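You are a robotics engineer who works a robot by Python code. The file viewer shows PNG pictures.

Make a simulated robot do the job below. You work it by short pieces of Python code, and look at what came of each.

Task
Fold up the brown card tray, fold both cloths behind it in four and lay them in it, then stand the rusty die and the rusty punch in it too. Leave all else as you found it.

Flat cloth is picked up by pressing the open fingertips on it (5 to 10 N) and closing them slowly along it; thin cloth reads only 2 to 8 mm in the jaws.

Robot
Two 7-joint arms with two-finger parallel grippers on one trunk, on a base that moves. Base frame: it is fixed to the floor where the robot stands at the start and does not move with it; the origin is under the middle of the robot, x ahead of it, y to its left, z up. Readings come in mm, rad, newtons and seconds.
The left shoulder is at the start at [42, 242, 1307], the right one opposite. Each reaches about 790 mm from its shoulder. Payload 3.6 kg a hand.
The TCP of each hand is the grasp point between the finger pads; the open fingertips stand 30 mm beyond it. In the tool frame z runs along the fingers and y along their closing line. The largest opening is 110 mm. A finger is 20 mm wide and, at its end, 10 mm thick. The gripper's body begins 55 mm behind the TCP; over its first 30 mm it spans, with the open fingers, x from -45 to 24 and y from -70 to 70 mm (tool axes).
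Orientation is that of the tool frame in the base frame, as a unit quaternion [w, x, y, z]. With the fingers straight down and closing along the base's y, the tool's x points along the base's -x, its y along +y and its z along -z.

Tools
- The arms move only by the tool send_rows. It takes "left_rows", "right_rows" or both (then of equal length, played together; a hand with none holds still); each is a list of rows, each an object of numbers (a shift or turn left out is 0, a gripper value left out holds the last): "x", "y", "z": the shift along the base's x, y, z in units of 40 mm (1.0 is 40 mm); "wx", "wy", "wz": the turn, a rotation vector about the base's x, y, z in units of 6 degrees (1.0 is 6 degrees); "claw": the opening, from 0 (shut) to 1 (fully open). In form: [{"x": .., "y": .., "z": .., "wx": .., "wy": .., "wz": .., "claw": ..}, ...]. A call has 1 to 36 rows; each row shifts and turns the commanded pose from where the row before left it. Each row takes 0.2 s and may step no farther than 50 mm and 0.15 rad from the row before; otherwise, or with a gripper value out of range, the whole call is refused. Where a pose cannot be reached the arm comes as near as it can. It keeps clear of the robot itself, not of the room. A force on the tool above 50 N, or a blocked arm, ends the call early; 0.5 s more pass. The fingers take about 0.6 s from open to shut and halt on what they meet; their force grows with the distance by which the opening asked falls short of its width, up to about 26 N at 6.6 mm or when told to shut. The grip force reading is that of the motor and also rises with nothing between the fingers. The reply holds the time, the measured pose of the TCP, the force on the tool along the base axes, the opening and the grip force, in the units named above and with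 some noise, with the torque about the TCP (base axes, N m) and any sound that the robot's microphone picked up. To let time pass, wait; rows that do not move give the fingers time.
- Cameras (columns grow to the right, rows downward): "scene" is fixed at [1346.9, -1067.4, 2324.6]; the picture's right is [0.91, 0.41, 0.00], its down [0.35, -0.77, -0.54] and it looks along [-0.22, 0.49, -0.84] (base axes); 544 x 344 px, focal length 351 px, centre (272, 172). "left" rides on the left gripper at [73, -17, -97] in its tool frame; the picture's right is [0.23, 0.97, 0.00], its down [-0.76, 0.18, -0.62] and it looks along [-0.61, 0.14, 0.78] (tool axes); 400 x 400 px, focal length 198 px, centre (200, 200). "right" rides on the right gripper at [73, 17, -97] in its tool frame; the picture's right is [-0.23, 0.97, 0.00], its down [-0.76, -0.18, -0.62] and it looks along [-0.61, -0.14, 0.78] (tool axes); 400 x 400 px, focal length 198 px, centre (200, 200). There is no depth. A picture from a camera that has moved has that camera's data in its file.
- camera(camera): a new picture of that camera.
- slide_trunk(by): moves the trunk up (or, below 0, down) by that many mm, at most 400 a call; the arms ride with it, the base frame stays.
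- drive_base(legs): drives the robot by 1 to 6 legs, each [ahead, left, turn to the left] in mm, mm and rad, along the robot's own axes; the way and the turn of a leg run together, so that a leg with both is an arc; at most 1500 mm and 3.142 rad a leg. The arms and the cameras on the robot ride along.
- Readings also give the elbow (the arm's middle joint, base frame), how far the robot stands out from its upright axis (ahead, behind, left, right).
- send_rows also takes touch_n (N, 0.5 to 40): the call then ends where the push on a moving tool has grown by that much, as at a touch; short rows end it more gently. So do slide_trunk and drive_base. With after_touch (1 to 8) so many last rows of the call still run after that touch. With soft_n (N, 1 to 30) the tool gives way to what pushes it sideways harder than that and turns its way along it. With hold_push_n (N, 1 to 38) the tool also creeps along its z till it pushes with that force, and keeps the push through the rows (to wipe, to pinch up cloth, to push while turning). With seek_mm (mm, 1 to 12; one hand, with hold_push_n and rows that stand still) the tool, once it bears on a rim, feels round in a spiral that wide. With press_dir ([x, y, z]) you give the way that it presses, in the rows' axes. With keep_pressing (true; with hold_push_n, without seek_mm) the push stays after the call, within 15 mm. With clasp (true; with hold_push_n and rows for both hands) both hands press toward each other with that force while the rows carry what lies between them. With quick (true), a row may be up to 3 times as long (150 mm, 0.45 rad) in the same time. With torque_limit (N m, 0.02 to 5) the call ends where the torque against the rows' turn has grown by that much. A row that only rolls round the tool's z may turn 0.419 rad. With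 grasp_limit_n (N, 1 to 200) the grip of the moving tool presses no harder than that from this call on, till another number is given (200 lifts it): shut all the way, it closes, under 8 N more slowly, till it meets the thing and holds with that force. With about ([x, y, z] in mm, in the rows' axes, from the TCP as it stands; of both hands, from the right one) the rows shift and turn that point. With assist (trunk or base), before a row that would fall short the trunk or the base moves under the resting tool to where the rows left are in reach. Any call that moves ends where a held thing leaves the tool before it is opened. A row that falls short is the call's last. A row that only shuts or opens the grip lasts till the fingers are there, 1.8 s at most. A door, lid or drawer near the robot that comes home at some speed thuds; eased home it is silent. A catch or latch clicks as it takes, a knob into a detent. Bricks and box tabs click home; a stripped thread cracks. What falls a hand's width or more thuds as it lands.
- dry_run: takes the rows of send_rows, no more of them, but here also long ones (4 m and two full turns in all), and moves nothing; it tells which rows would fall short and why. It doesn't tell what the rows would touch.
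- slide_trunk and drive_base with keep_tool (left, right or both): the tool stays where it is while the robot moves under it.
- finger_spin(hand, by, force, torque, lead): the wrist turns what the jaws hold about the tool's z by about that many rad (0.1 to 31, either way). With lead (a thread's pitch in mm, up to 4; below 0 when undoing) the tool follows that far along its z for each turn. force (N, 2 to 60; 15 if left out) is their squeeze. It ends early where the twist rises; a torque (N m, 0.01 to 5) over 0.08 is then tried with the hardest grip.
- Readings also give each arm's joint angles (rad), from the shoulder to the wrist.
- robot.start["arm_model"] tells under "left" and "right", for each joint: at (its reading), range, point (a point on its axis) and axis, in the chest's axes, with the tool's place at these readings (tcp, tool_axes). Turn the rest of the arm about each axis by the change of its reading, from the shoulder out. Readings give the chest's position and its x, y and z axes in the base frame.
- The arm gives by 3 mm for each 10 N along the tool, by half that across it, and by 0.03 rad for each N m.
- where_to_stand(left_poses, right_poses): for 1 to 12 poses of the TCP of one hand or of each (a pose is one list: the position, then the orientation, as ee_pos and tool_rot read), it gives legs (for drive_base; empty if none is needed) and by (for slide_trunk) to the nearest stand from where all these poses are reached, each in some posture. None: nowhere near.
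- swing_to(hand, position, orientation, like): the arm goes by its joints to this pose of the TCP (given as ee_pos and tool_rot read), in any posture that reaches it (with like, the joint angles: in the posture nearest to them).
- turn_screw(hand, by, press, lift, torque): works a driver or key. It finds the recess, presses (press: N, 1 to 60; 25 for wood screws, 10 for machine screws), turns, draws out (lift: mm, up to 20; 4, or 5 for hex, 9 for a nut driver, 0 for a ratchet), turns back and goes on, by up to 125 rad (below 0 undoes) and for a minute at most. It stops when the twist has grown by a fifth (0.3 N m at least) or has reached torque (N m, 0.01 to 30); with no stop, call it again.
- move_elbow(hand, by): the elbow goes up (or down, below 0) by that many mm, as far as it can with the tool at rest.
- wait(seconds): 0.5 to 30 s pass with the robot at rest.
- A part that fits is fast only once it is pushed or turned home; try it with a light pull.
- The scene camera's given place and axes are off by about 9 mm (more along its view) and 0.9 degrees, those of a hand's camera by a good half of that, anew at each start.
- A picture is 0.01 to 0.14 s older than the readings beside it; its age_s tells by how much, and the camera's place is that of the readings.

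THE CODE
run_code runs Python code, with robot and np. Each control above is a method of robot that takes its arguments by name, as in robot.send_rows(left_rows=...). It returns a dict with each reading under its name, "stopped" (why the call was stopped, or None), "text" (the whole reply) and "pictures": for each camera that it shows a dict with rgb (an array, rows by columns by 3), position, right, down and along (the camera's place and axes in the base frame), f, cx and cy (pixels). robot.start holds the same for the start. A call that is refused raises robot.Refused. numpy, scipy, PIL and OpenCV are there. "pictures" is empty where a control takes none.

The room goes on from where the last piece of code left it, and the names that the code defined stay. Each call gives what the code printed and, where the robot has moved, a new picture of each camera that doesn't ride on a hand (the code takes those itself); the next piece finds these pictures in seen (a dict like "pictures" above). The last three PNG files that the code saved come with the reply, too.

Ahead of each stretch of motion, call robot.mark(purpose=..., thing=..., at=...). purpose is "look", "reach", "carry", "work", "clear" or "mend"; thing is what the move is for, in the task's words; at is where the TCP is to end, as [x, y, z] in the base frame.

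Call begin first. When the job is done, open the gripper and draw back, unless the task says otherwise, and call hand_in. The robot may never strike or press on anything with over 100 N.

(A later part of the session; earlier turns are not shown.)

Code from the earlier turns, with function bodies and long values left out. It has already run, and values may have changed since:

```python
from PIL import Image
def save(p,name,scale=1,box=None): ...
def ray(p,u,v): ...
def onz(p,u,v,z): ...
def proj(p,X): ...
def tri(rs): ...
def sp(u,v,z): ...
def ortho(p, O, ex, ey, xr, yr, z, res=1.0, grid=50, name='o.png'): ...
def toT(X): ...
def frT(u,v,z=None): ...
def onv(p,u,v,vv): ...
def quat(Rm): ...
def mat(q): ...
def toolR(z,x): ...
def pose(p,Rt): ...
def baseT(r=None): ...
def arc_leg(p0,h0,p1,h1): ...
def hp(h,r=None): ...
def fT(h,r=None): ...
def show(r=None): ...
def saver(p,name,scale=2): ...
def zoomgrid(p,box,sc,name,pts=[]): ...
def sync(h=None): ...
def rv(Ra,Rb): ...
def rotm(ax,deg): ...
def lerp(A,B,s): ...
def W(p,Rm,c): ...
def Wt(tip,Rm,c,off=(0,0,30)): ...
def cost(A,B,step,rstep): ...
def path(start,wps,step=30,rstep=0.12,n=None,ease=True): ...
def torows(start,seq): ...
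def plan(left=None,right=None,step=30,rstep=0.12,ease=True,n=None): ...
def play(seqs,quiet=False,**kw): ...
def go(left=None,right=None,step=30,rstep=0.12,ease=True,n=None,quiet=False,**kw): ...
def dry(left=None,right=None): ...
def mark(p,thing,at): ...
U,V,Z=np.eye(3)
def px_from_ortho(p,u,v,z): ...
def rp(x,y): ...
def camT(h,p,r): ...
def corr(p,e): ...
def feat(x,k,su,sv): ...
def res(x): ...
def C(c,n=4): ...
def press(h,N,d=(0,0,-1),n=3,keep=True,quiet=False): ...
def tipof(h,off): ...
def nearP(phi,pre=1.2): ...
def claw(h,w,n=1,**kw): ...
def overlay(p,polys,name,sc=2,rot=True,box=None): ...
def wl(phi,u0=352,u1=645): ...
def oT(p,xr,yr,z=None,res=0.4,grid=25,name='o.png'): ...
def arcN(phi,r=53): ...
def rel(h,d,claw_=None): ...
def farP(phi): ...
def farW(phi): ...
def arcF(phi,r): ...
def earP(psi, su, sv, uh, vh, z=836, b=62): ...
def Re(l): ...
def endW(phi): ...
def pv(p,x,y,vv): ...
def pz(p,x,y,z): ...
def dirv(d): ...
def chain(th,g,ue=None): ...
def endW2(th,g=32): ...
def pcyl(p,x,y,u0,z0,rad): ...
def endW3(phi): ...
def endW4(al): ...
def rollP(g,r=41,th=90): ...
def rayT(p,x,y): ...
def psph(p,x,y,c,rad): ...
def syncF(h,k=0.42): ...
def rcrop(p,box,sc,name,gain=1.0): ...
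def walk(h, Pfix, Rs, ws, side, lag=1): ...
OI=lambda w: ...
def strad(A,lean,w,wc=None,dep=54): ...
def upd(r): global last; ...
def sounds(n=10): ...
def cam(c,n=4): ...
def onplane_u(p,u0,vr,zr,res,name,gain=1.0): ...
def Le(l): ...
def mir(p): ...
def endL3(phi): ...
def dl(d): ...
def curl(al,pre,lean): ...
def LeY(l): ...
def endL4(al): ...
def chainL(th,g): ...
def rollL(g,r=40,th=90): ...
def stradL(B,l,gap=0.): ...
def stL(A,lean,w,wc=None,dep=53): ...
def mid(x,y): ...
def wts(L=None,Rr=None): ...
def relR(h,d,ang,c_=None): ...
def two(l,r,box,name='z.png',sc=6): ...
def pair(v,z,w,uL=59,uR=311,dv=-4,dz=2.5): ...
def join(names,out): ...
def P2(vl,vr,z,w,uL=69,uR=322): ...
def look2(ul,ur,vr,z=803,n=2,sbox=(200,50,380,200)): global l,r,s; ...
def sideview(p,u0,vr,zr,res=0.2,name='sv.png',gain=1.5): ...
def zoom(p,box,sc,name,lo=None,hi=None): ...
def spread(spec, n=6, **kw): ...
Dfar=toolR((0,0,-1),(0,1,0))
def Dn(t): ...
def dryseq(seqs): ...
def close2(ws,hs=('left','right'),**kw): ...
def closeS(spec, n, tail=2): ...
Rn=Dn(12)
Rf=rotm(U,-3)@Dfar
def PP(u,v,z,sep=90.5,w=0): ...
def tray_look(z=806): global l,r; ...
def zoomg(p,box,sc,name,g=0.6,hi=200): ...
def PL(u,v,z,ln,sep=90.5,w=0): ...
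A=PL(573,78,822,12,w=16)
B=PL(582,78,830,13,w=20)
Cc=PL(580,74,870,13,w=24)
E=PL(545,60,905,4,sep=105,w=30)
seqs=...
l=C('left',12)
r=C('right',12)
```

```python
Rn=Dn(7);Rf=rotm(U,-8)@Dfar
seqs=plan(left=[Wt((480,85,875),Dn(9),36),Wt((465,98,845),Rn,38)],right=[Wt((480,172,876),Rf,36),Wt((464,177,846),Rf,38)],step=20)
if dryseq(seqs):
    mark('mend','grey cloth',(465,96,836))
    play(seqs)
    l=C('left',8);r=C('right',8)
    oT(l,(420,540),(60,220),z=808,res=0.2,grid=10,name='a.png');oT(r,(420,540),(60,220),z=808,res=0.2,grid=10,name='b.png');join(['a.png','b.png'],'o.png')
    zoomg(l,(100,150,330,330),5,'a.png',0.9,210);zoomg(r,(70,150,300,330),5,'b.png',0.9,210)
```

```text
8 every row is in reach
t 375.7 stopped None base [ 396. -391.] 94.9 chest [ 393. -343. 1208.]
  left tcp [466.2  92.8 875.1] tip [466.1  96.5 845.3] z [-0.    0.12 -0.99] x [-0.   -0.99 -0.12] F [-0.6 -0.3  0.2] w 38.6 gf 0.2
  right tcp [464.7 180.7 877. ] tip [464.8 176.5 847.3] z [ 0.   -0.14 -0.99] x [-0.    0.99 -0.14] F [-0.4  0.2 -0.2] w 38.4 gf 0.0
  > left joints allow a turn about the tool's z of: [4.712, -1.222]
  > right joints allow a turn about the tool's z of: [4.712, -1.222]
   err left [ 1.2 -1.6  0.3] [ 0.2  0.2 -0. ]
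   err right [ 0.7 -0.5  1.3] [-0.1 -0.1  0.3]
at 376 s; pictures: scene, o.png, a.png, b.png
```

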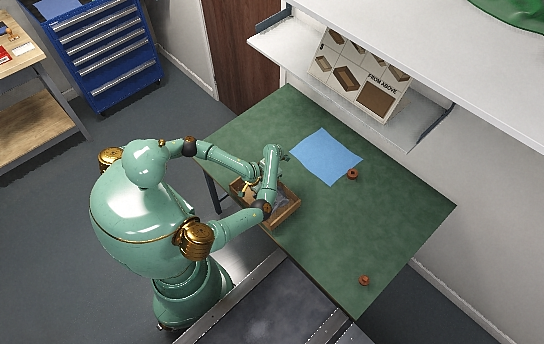

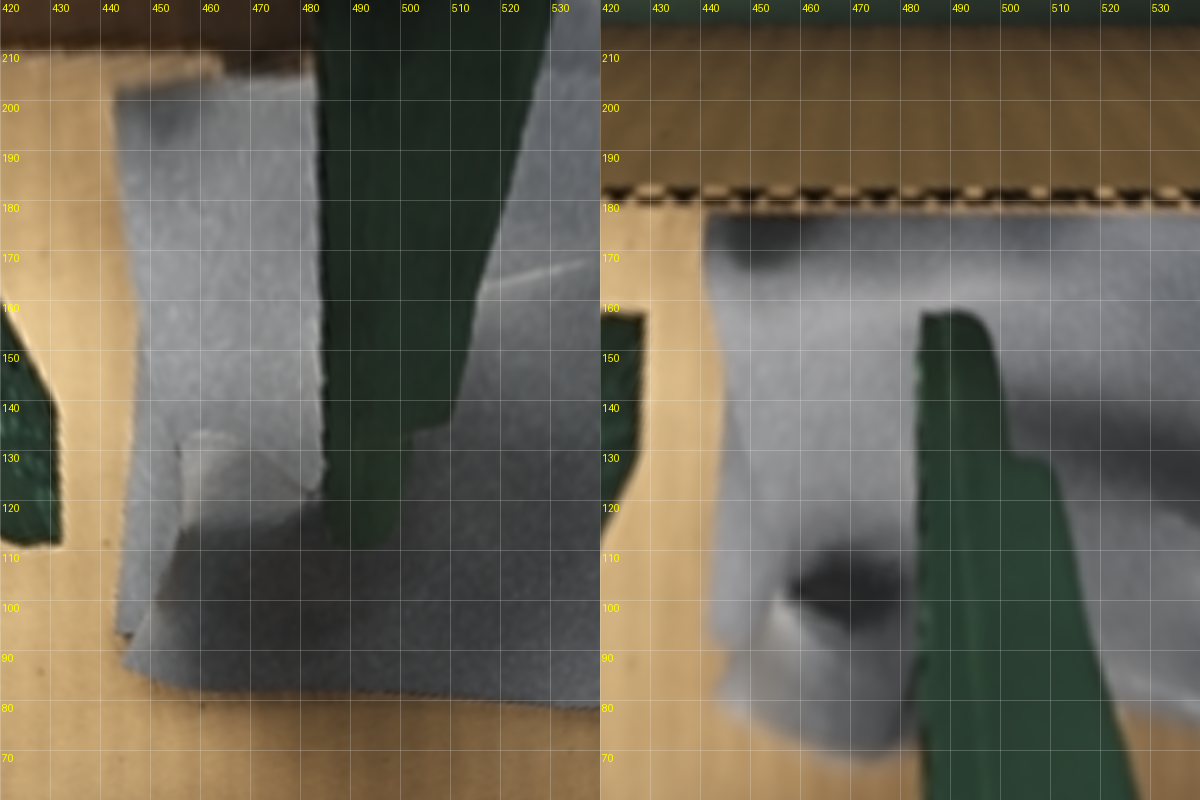

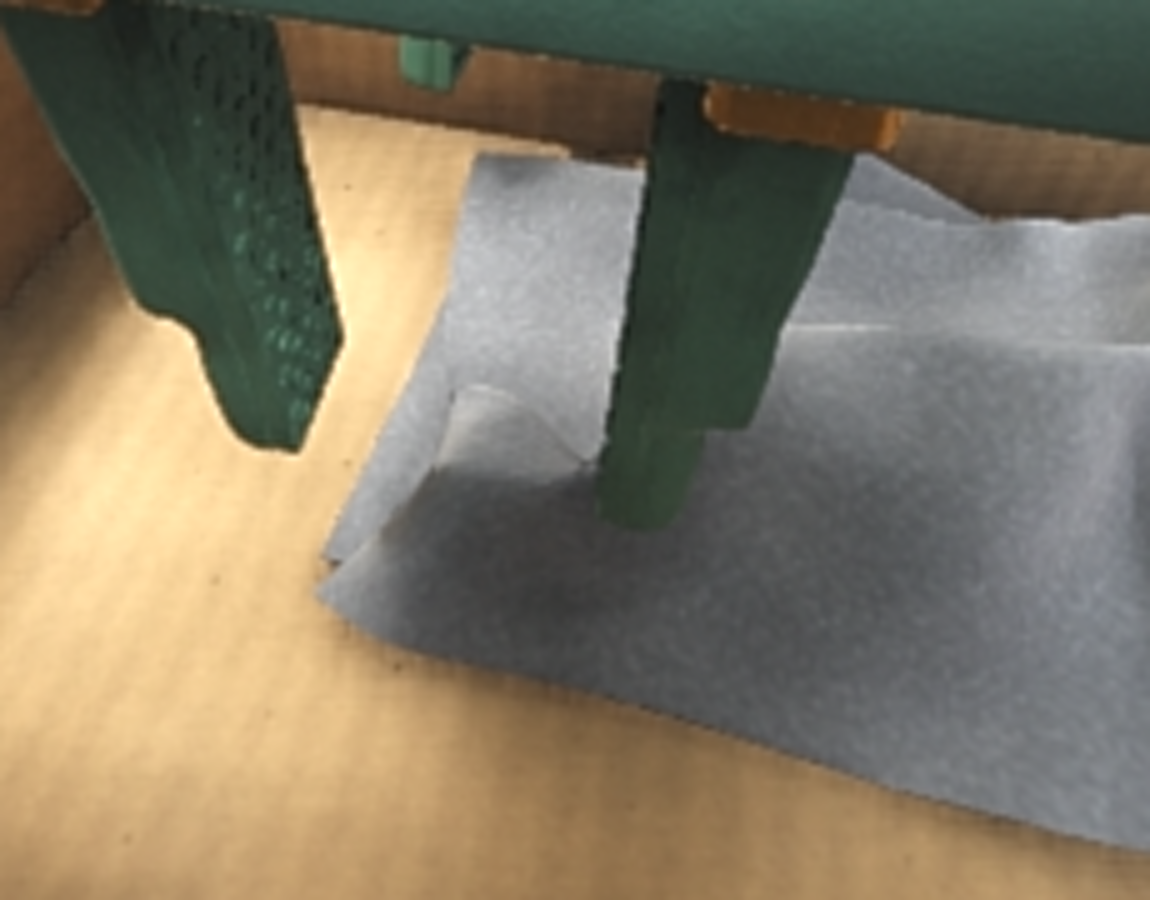

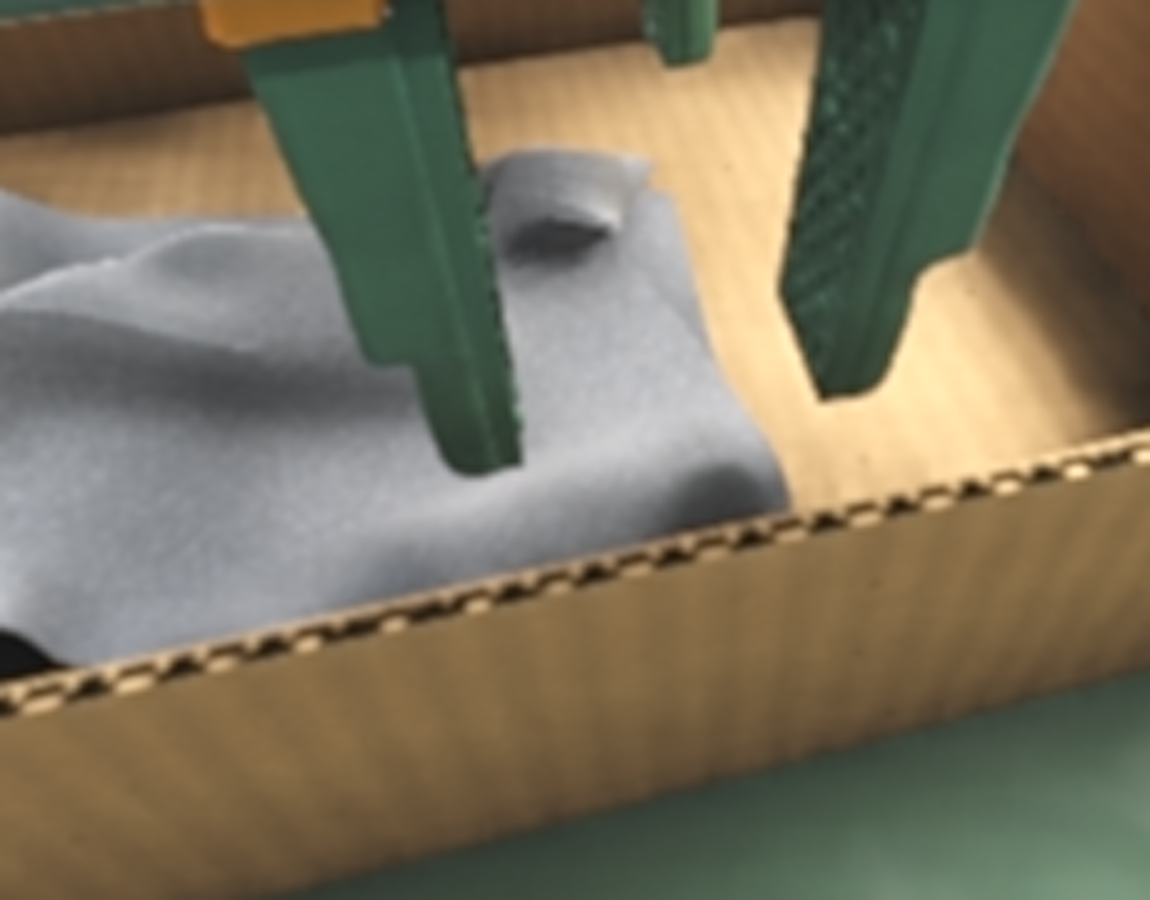

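```python
Rn=rotm(V,-4)@Dn(7);Rf=rotm(V,-2)@rotm(U,-8)@Dfar
seqs=plan(left=[Wt((468,104,813),Rn,36)],right=[Wt((469,179,814),Rf,36)],step=12)
if dryseq(seqs):
    mark('mend','grey cloth',(466,100,838))
    play(seqs,quiet=True)
    rows=[dict(x=0)]*4
    upd(robot.send_rows(left_rows=rows,right_rows=rows,hold_push_n=7,press_dir=[0,0,-1]));show()
    syncF('left');syncF('right')
    l=C('left',4);r=C('right',4)
    oT(l,(420,540),(60,220),z=806,res=0.2,grid=10,name='a.png');oT(r,(420,540),(60,220),z=806,res=0.2,grid=10,name='b.png');join(['a.png','b.png'],'o.png')
    zoomg(l,(100,150,330,330),5,'a.png',0.8,210);zoomg(r,(70,150,300,330),5,'b.png',0.8,210)
```

```text
5 every row is in reach
t 378.3 stopped None base [ 396. -391.] 94.9 chest [ 393. -344. 1208.]
  left tcp [467.8  98.1 837.9] tip [469.7 101.8 808.2] z [ 0.06  0.12 -0.99] x [ 0.01 -0.99 -0.12] F [-0.6  0.2  6.7] w 35.5 gf 0.0
  right tcp [468.3 181.9 839. ] tip [469.4 177.8 809.3] z [ 0.04 -0.13 -0.99] x [-0.    0.99 -0.13] F [0.4 1.2 7.5] w 35.3 gf 0.0
  > left joints allow a turn about the tool's z of: [4.538, -1.396]
  > right joints allow a turn about the tool's z of: [4.712, -1.222]
at 378 s; pictures: scene, o.png, a.png, b.png
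```

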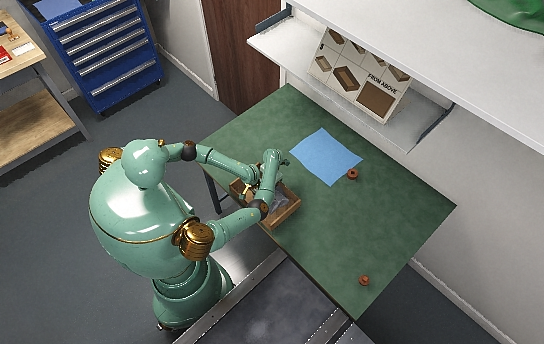

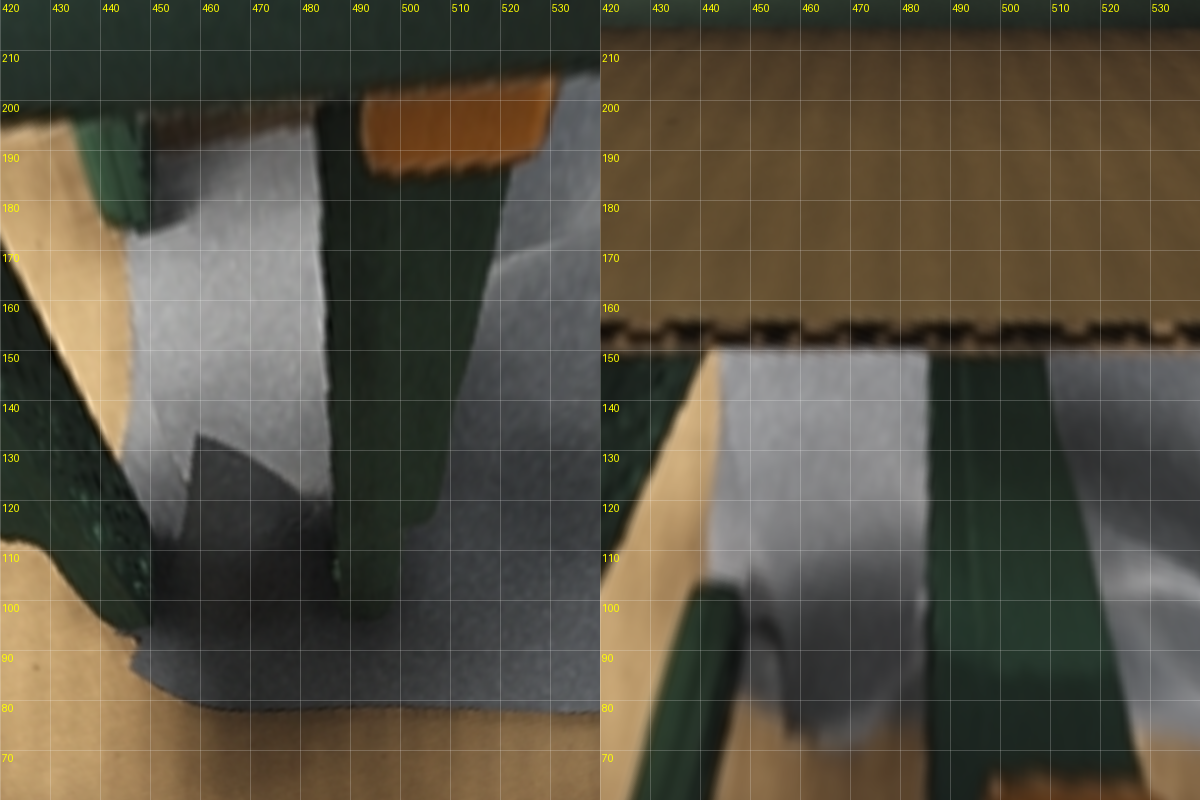

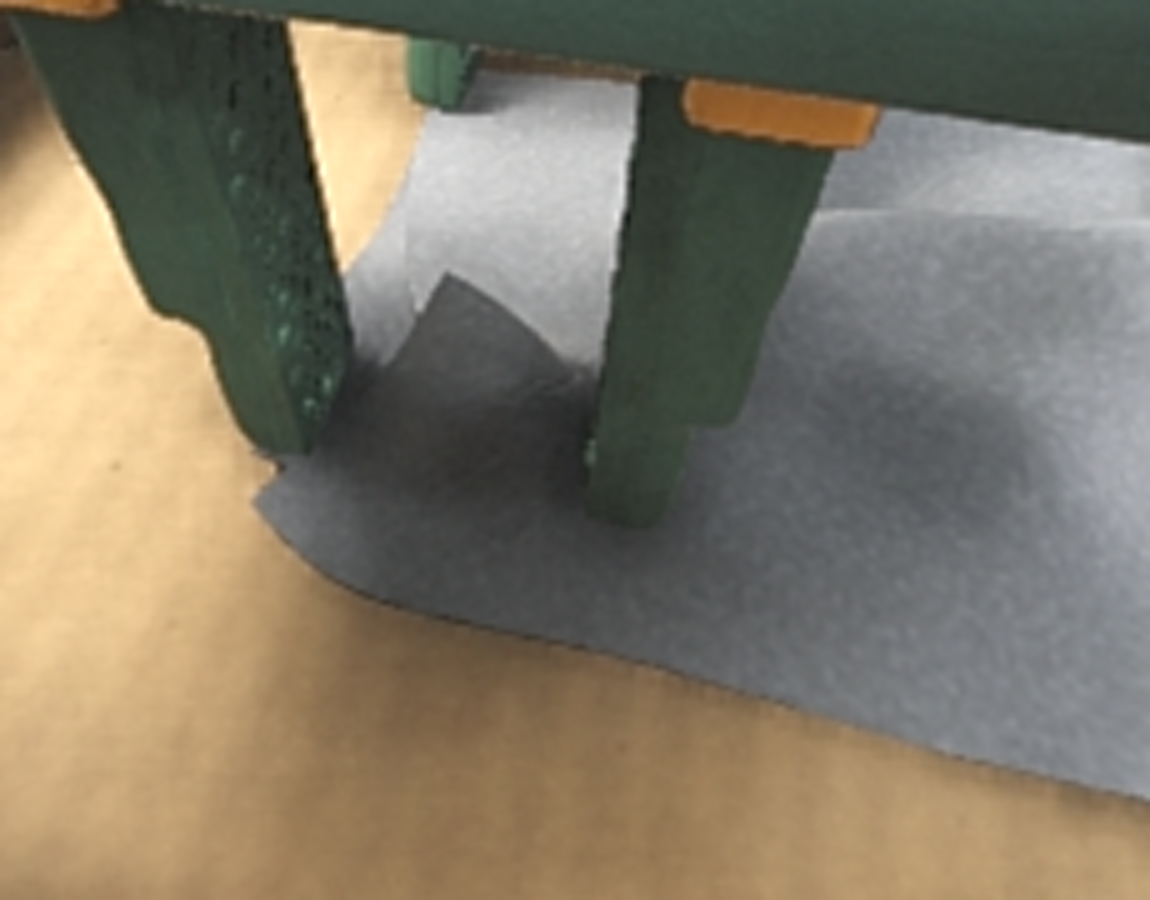

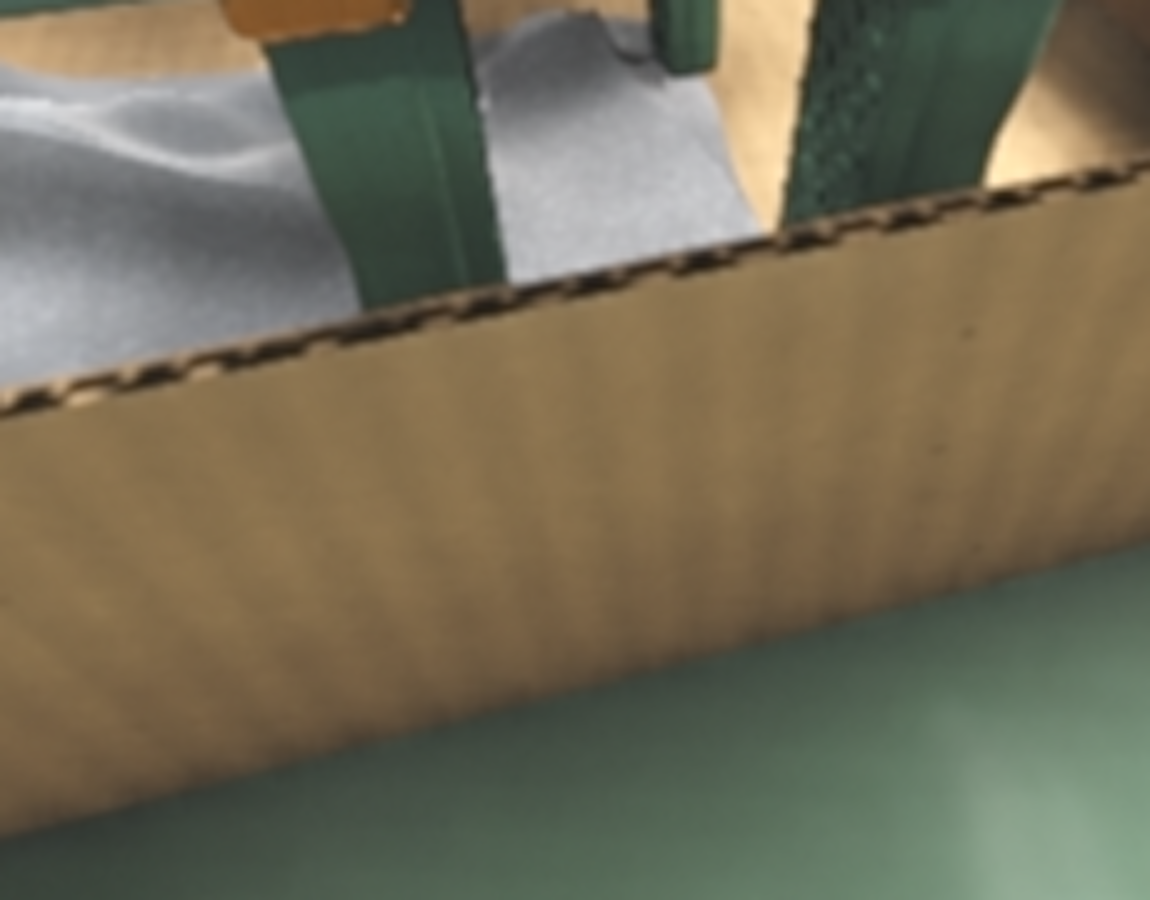

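```python
mark('mend','grey cloth',(468,98,838))
closeS({'left':0,'right':0},6,tail=1)
l=C('left',3)
zoomg(l,(100,150,330,330),5,'z.png',0.8,210)
```

```text
t 381.1 stopped None base [ 396. -391.] 94.9 chest [ 393. -344. 1208.]
  left tcp [468.   98.4 837.1] tip [469.9 102.  807.4] z [ 0.07  0.12 -0.99] x [ 0.   -0.99 -0.12] F [-0.6  0.4  4.8] w 3.0 gf 25.8
  right tcp [468.3 182.4 839. ] tip [469.4 178.3 809.3] z [ 0.04 -0.14 -0.99] x [-0.    0.99 -0.14] F [ 1.9 -0.4  6.4] w 1.7 gf 26.2
  > left joints allow a turn about the tool's z of: [4.538, -1.396]
  > right joints allow a turn about the tool's z of: [4.712, -1.222]
   err left [-0.1  0.3  2.2] [-0.2 -0.1 -0.2]
   err right [0.1 1.1 3.4] [-0.2 -0.  -0. ]
at 381 s; pictures: scene, z.png
```

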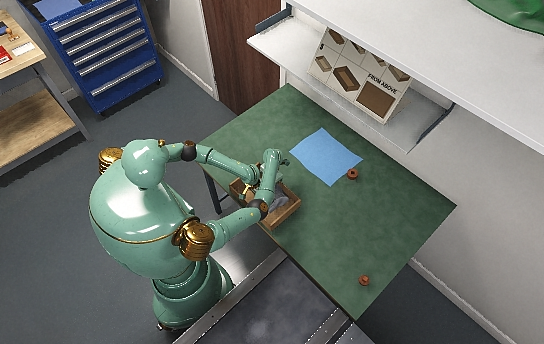

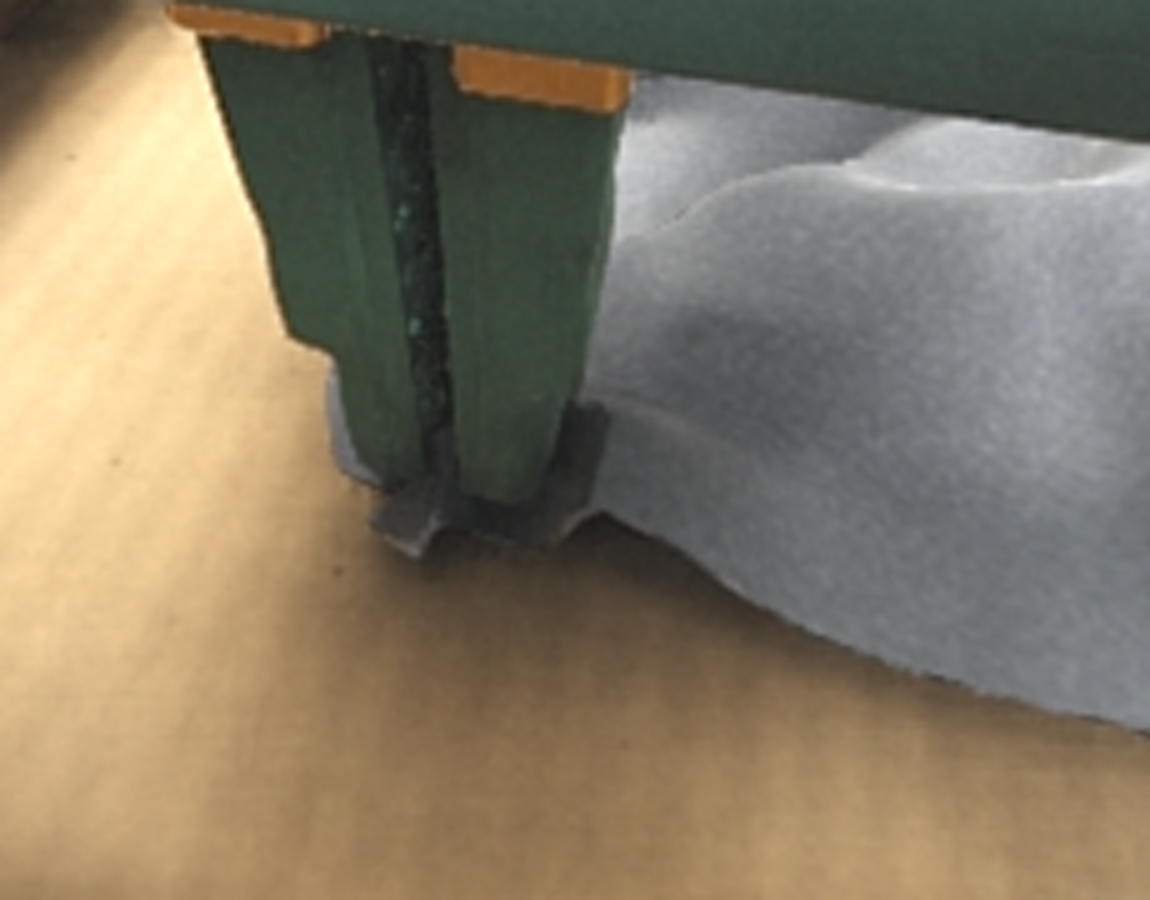

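```python
mark('mend','grey cloth',(478,98,885))
go(left=[Wt((470,102,820),Rn,0),Wt((480,102,856),Rn,0)],right=[Wt((469,178,821),Rf,0),Wt((480,178,857),Rf,0)],step=12)
l=C('left',4);r=C('right',4)
zoomg(l,(100,150,330,330),5,'a.png',0.7,210);zoomg(r,(70,150,300,330),5,'b.png',0.7,210)
save(C('scene',4),'s.png',12,(235,165,310,235))
```

```text
t 382.7 stopped None base [ 396. -391.] 94.9 chest [ 393. -343. 1208.]
  left tcp [477.4  99.2 885.3] tip [479.5 102.6 855.6] z [ 0.07  0.12 -0.99] x [ 0.01 -0.99 -0.11] F [-0.   0.1  0. ] w 3.0 gf 25.6
  right tcp [479.7 182.9 886.6] tip [480.6 178.5 856.9] z [ 0.03 -0.15 -0.99] x [ 0.01  0.99 -0.14] F [-0.1 -0.9 -0.3] w 1.7 gf 25.8
  > left joints allow a turn about the tool's z of: [4.712, -1.222]
  > right joints allow a turn about the tool's z of: [4.712, -1.396]
   err left [-0.5  0.8 -0.4] [-0.4 -0.1 -0.1]
   err right [ 0.8  0.7 -0.1] [-0.3  0.3 -0.1]
at 383 s; pictures: scene, a.png, b.png, s.png
```

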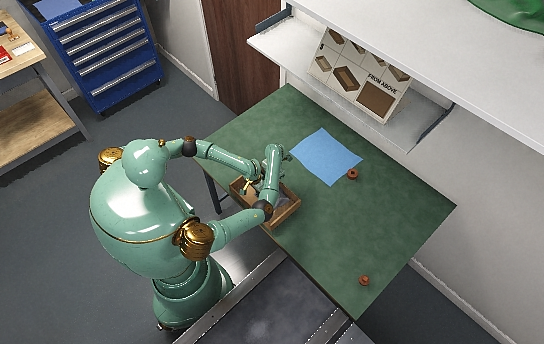

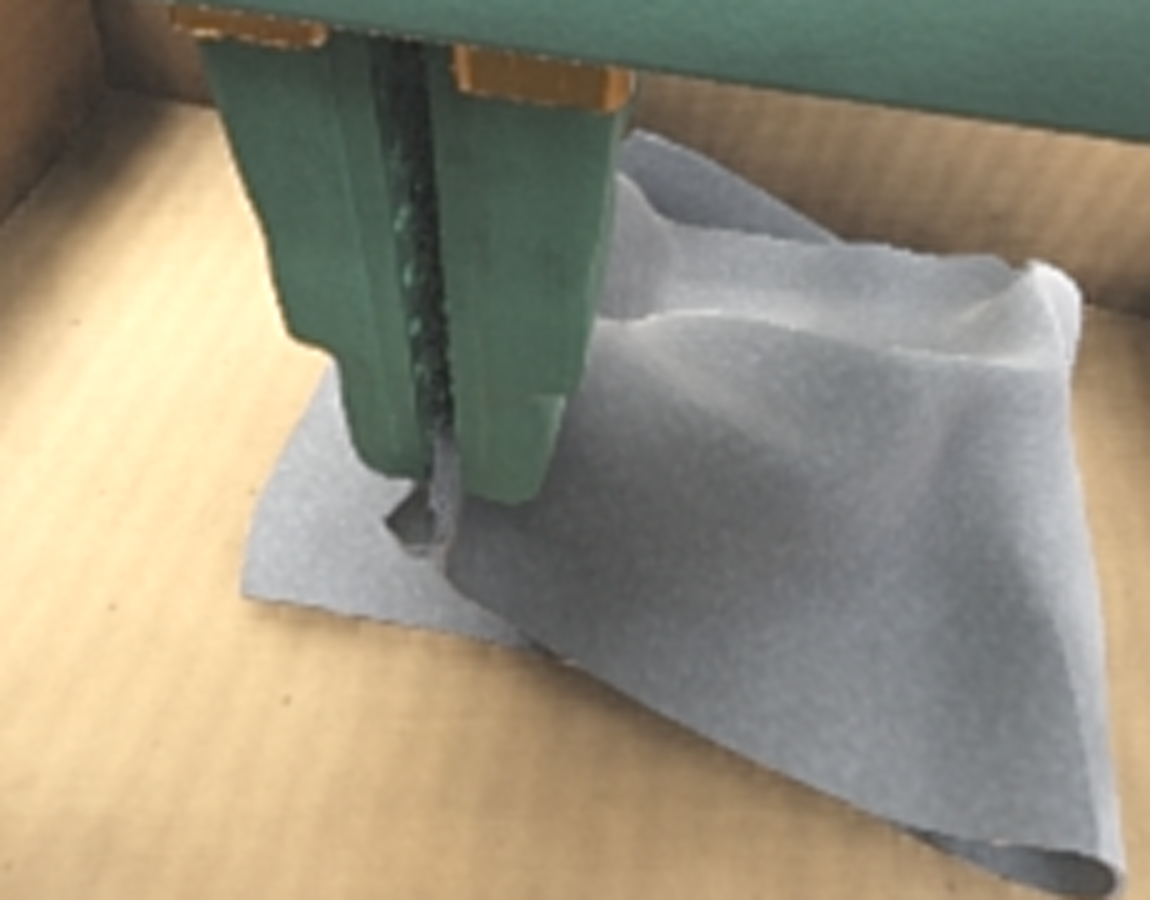

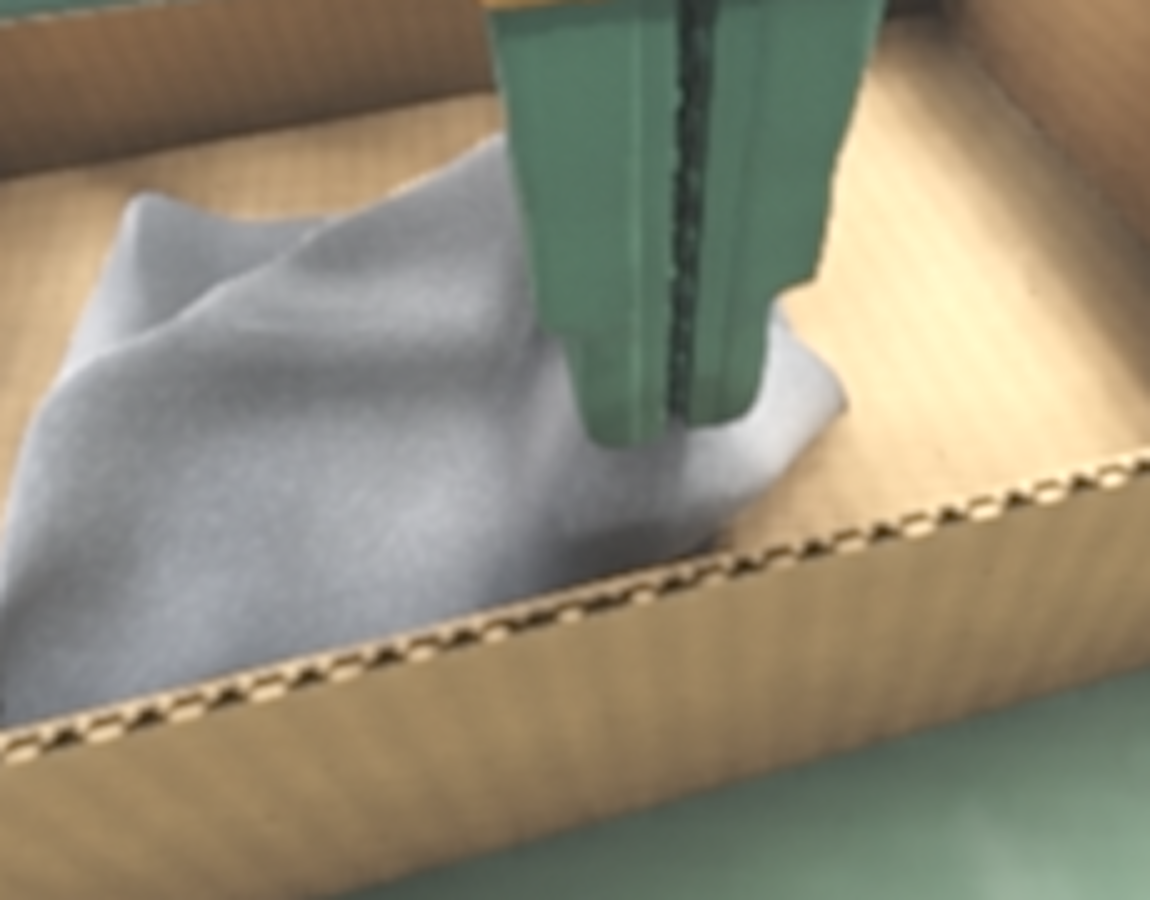

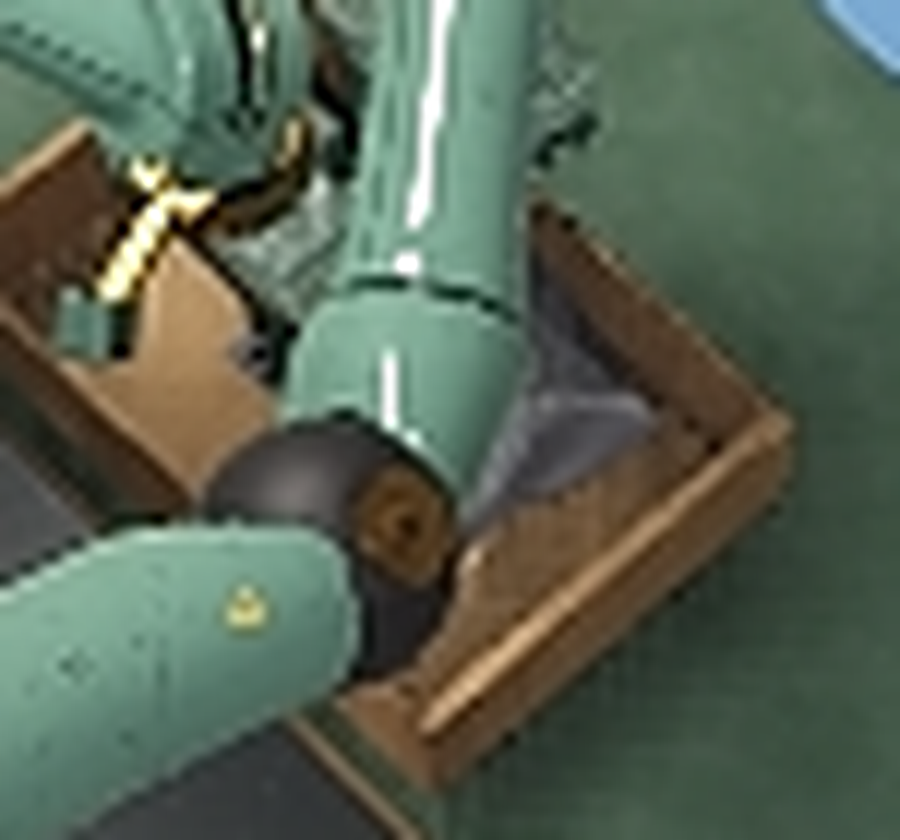

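```python
Rn=rotm(V,-4)@Dn(17);Rf=rotm(V,-3.5)@rotm(U,-3)@Dfar
seqs=plan(left=[Wt((474,102,835),Rn,0),Wt((470,102,820),Rn,0)],right=[Wt((480,171,840),Rf,50),Wt((481,170,815),Rf,50)],step=10)
seqs['right']=[(p,R_,50.) for p,R_,c in seqs['right']]
if dryseq(seqs):
    mark('mend','grey cloth',(479,171,839))
    play(seqs,quiet=True)
    upd(robot.send_rows(right_rows=[dict(x=0)]*4,hold_push_n=8,press_dir=[0,0,-1]));show()
    syncF('right')
    l=C('left',3);r=C('right',3)
    zoomg(l,(60,130,330,330),4,'a.png',0.7,210);zoomg(r,(70,130,340,330),4,'b.png',0.7,210)
    oT(r,(420,620),(60,220),z=808,res=0.25,grid=10,name='o.png')
```

```text
6 every row is in reach
t 385.4 stopped None base [ 396. -391.] 94.9 chest [ 393. -344. 1208.]
  left tcp [467.3  93.3 848.2] tip [469.4 102.  819.6] z [ 0.07  0.29 -0.95] x [ 0.02 -0.96 -0.29] F [-0.3 -0.   0.3] w 3.0 gf 25.2
  right tcp [479.2 172.5 839.5] tip [480.8 170.8 809.6] z [ 0.05 -0.06 -1.  ] x [ 0.01  1.   -0.06] F [ 0.5 -1.1  9.4] w 50.0 gf 0.0
  > right joints allow a turn about the tool's z of: [4.712, -1.222]
at 385 s; pictures: scene, a.png, b.png, o.png
```

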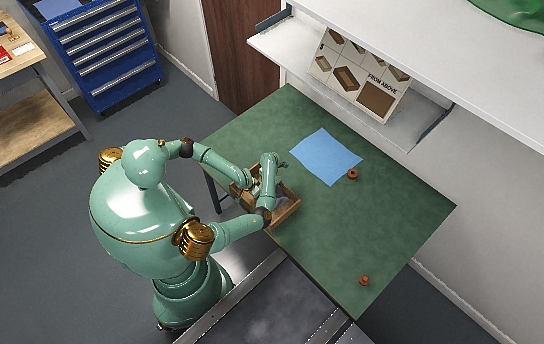

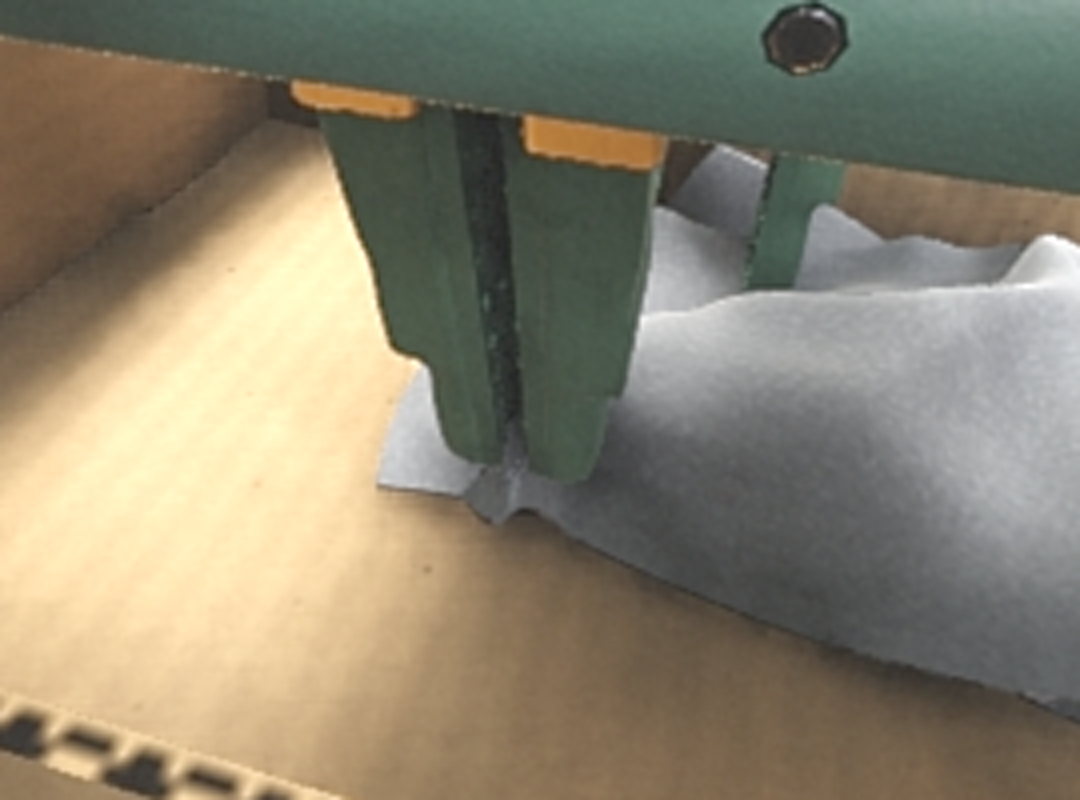

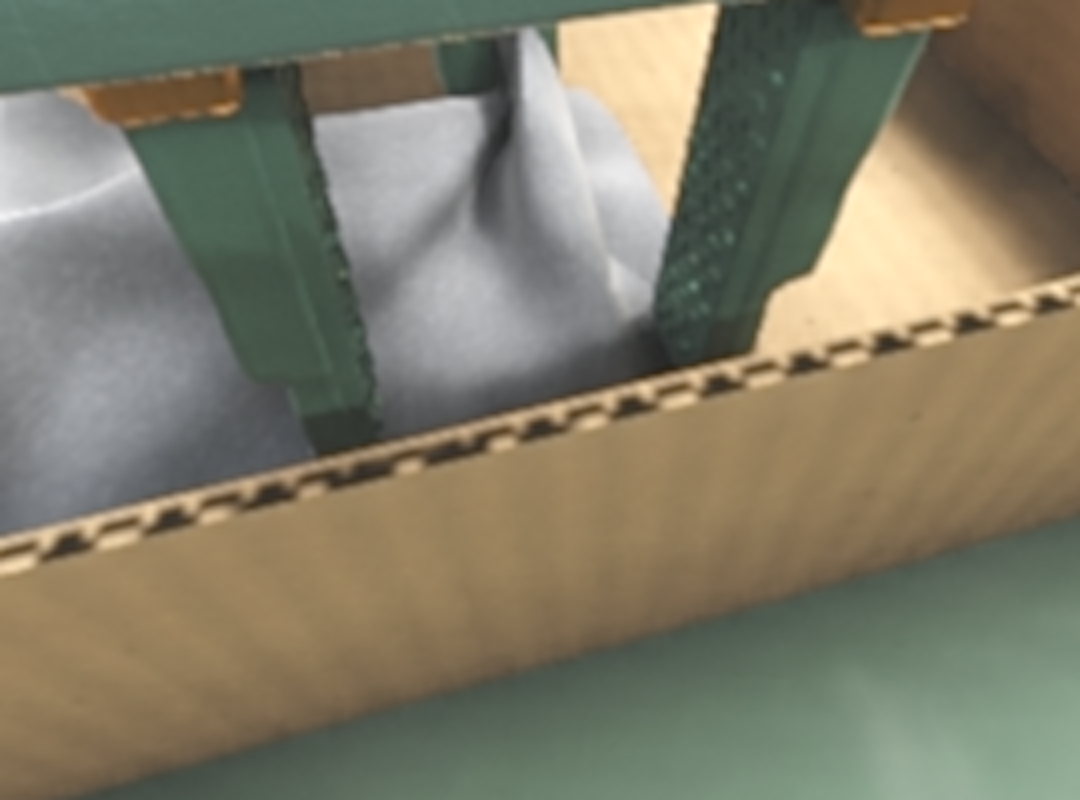

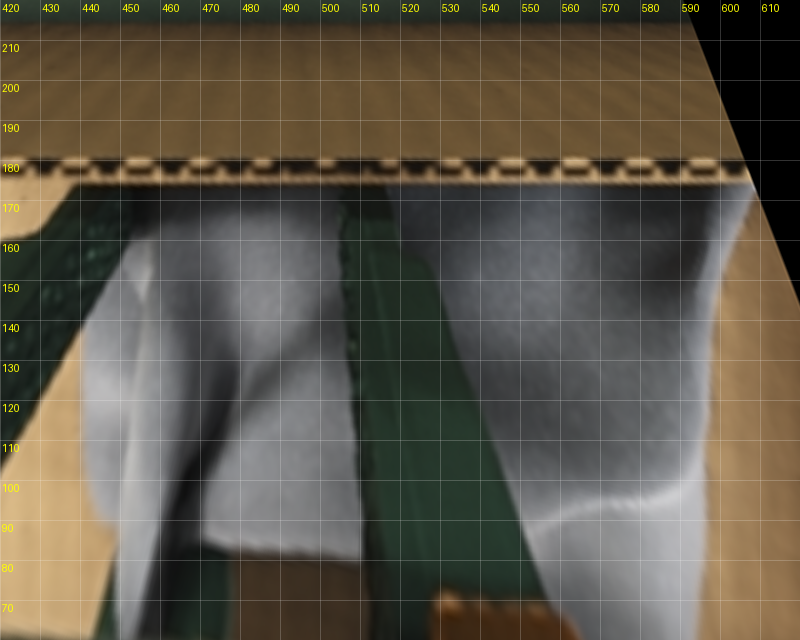

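```python
mark('mend','grey cloth',(490,172,880))
closeS({'right':0},8,tail=1)
go(left=[Wt((470,103,830),Rn,0),Wt((478,104,850),Rn,0)],right=[Wt((481,171,822),Rf,0),Wt((492,172,852),Rf,0)],step=12)
l=C('left',3);r=C('right',3)
zoomg(l,(60,130,330,330),4,'a.png',0.7,210);zoomg(r,(70,130,340,330),4,'b.png',0.7,210)
save(C('scene',4),'s.png',12,(235,165,310,235))
```

```text
t 392.9 stopped None base [ 396. -391.] 94.9 chest [ 393. -344. 1208.]
  left tcp [467.3  93.4 848.1] tip [469.5 102.1 819.5] z [ 0.07  0.29 -0.95] x [ 0.02 -0.96 -0.29] F [-0.   0.1  0. ] w 3.0 gf 25.7
  right tcp [479.6 172.8 839.1] tip [481.4 171.2 809.2] z [ 0.06 -0.05 -1.  ] x [ 0.01  1.   -0.05] F [ 0.8 -1.1  8.6] w 5.9 gf 5.5
  > right joints allow a turn about the tool's z of: [4.712, -1.222]
   err right [ 0.5 -0.2  3.8] [ 0.2 -0.5  0. ]
t 394.4 stopped None base [ 396. -391.] 94.9 chest [ 393. -343. 1208.]
  left tcp [475.8  95.8 878.3] tip [478.  104.6 849.7] z [ 0.07  0.29 -0.95] x [ 0.02 -0.96 -0.29] F [0.3 1.2 1.1] w 3.0 gf 25.3
  right tcp [490.3 173.1 881.6] tip [492.4 171.5 851.7] z [ 0.07 -0.05 -1.  ] x [ 0.    1.   -0.05] F [-0.5 -1.7 -1.4] w 3.2 gf 25.6
  > left joints allow a turn about the tool's z of: [4.887, -1.396]
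  > right joints allow a turn about the tool's z of: [4.538, -1.396]
   err left [-0.2  0.6 -0.3] [ 0.  -0.3 -0.2]
   err right [ 0.1 -0.5 -0.3] [-0.1 -0.7  0.2]
at 395 s; pictures: scene, a.png, b.png, s.png
```

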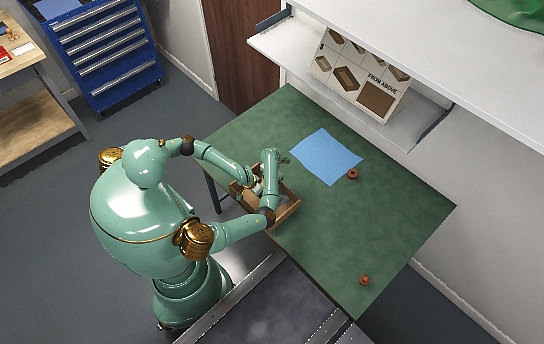

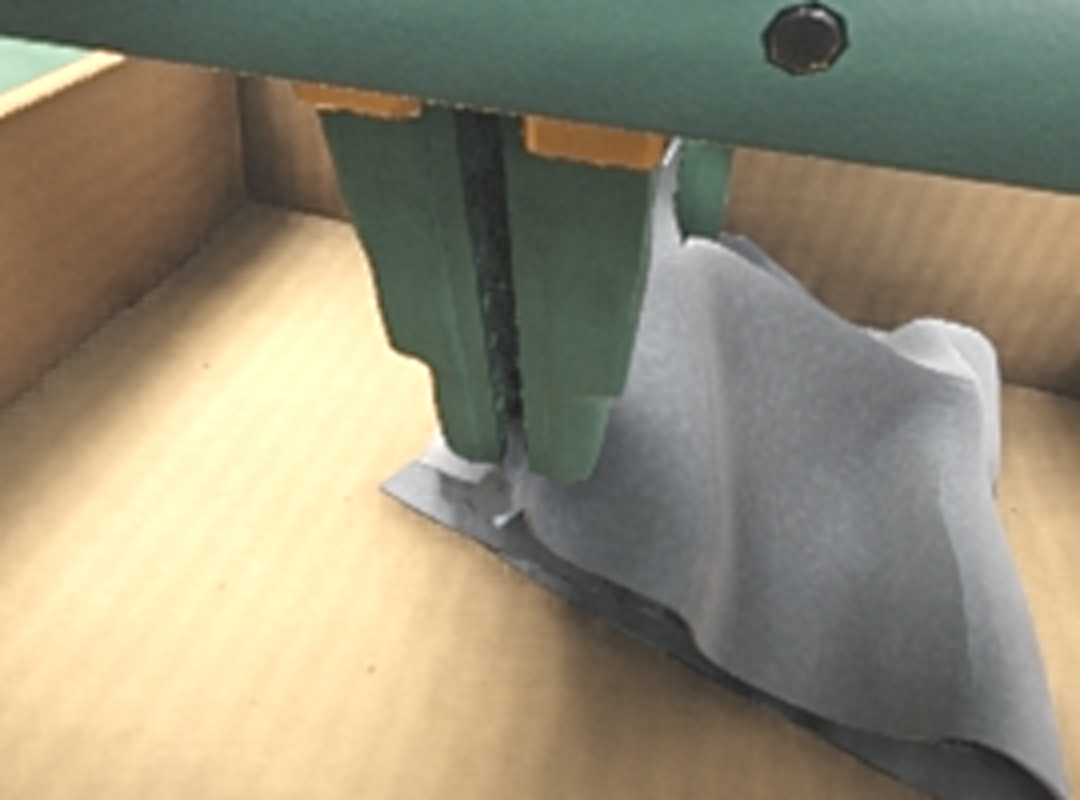

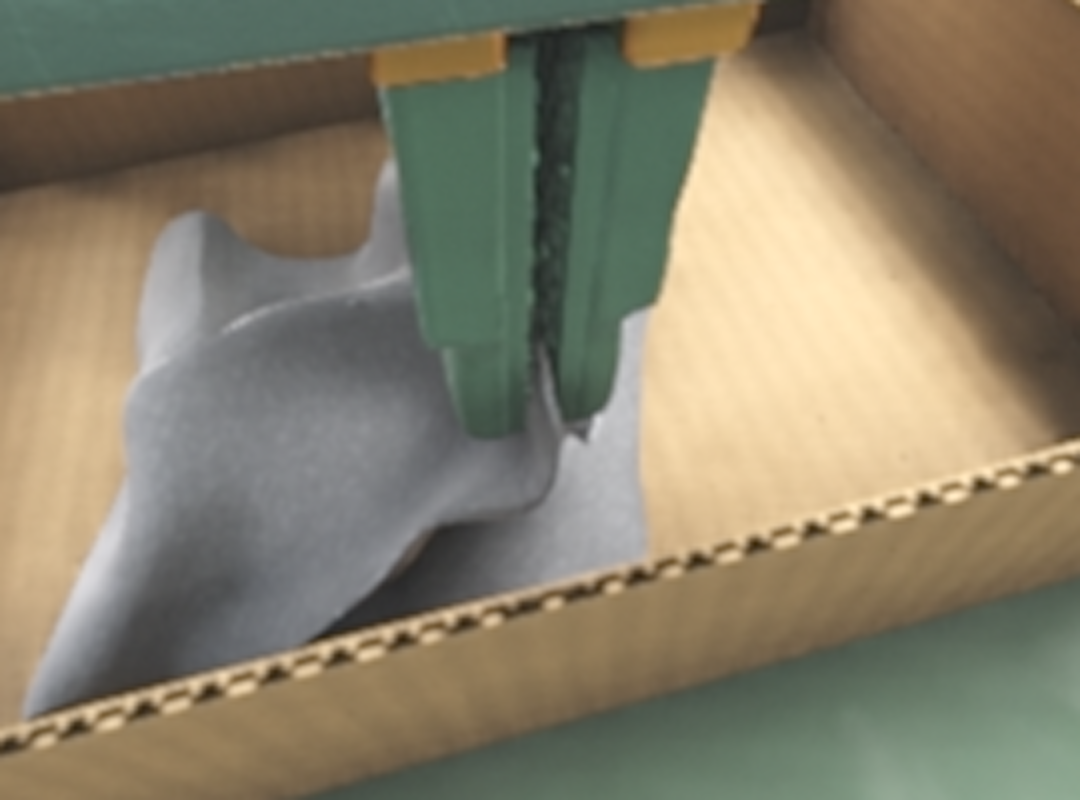

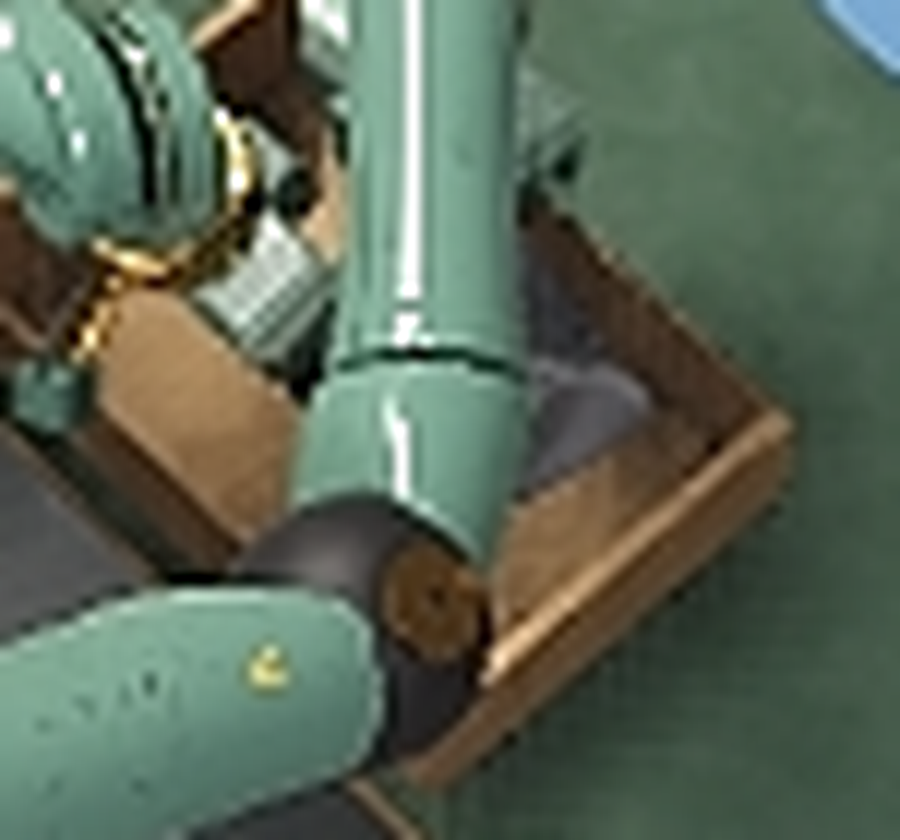

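```python
l=C('left',8);r=C('right',8)
oT(l,(420,640),(50,230),z=806,res=0.25,grid=10,name='a.png');oT(r,(420,640),(50,230),z=806,res=0.25,grid=10,name='b.png')
for n_ in ('a.png','b.png'):
    A=np.asarray(Image.open(n_)).astype(float);Image.fromarray((np.clip(A/210,0,1)**0.7*255).astype(np.uint8)).save(n_)
zoomg(l,(130,200,330,330),6,'z.png',0.6,190)
```

```text
at 395 s; pictures: a.png, b.png, z.png
```

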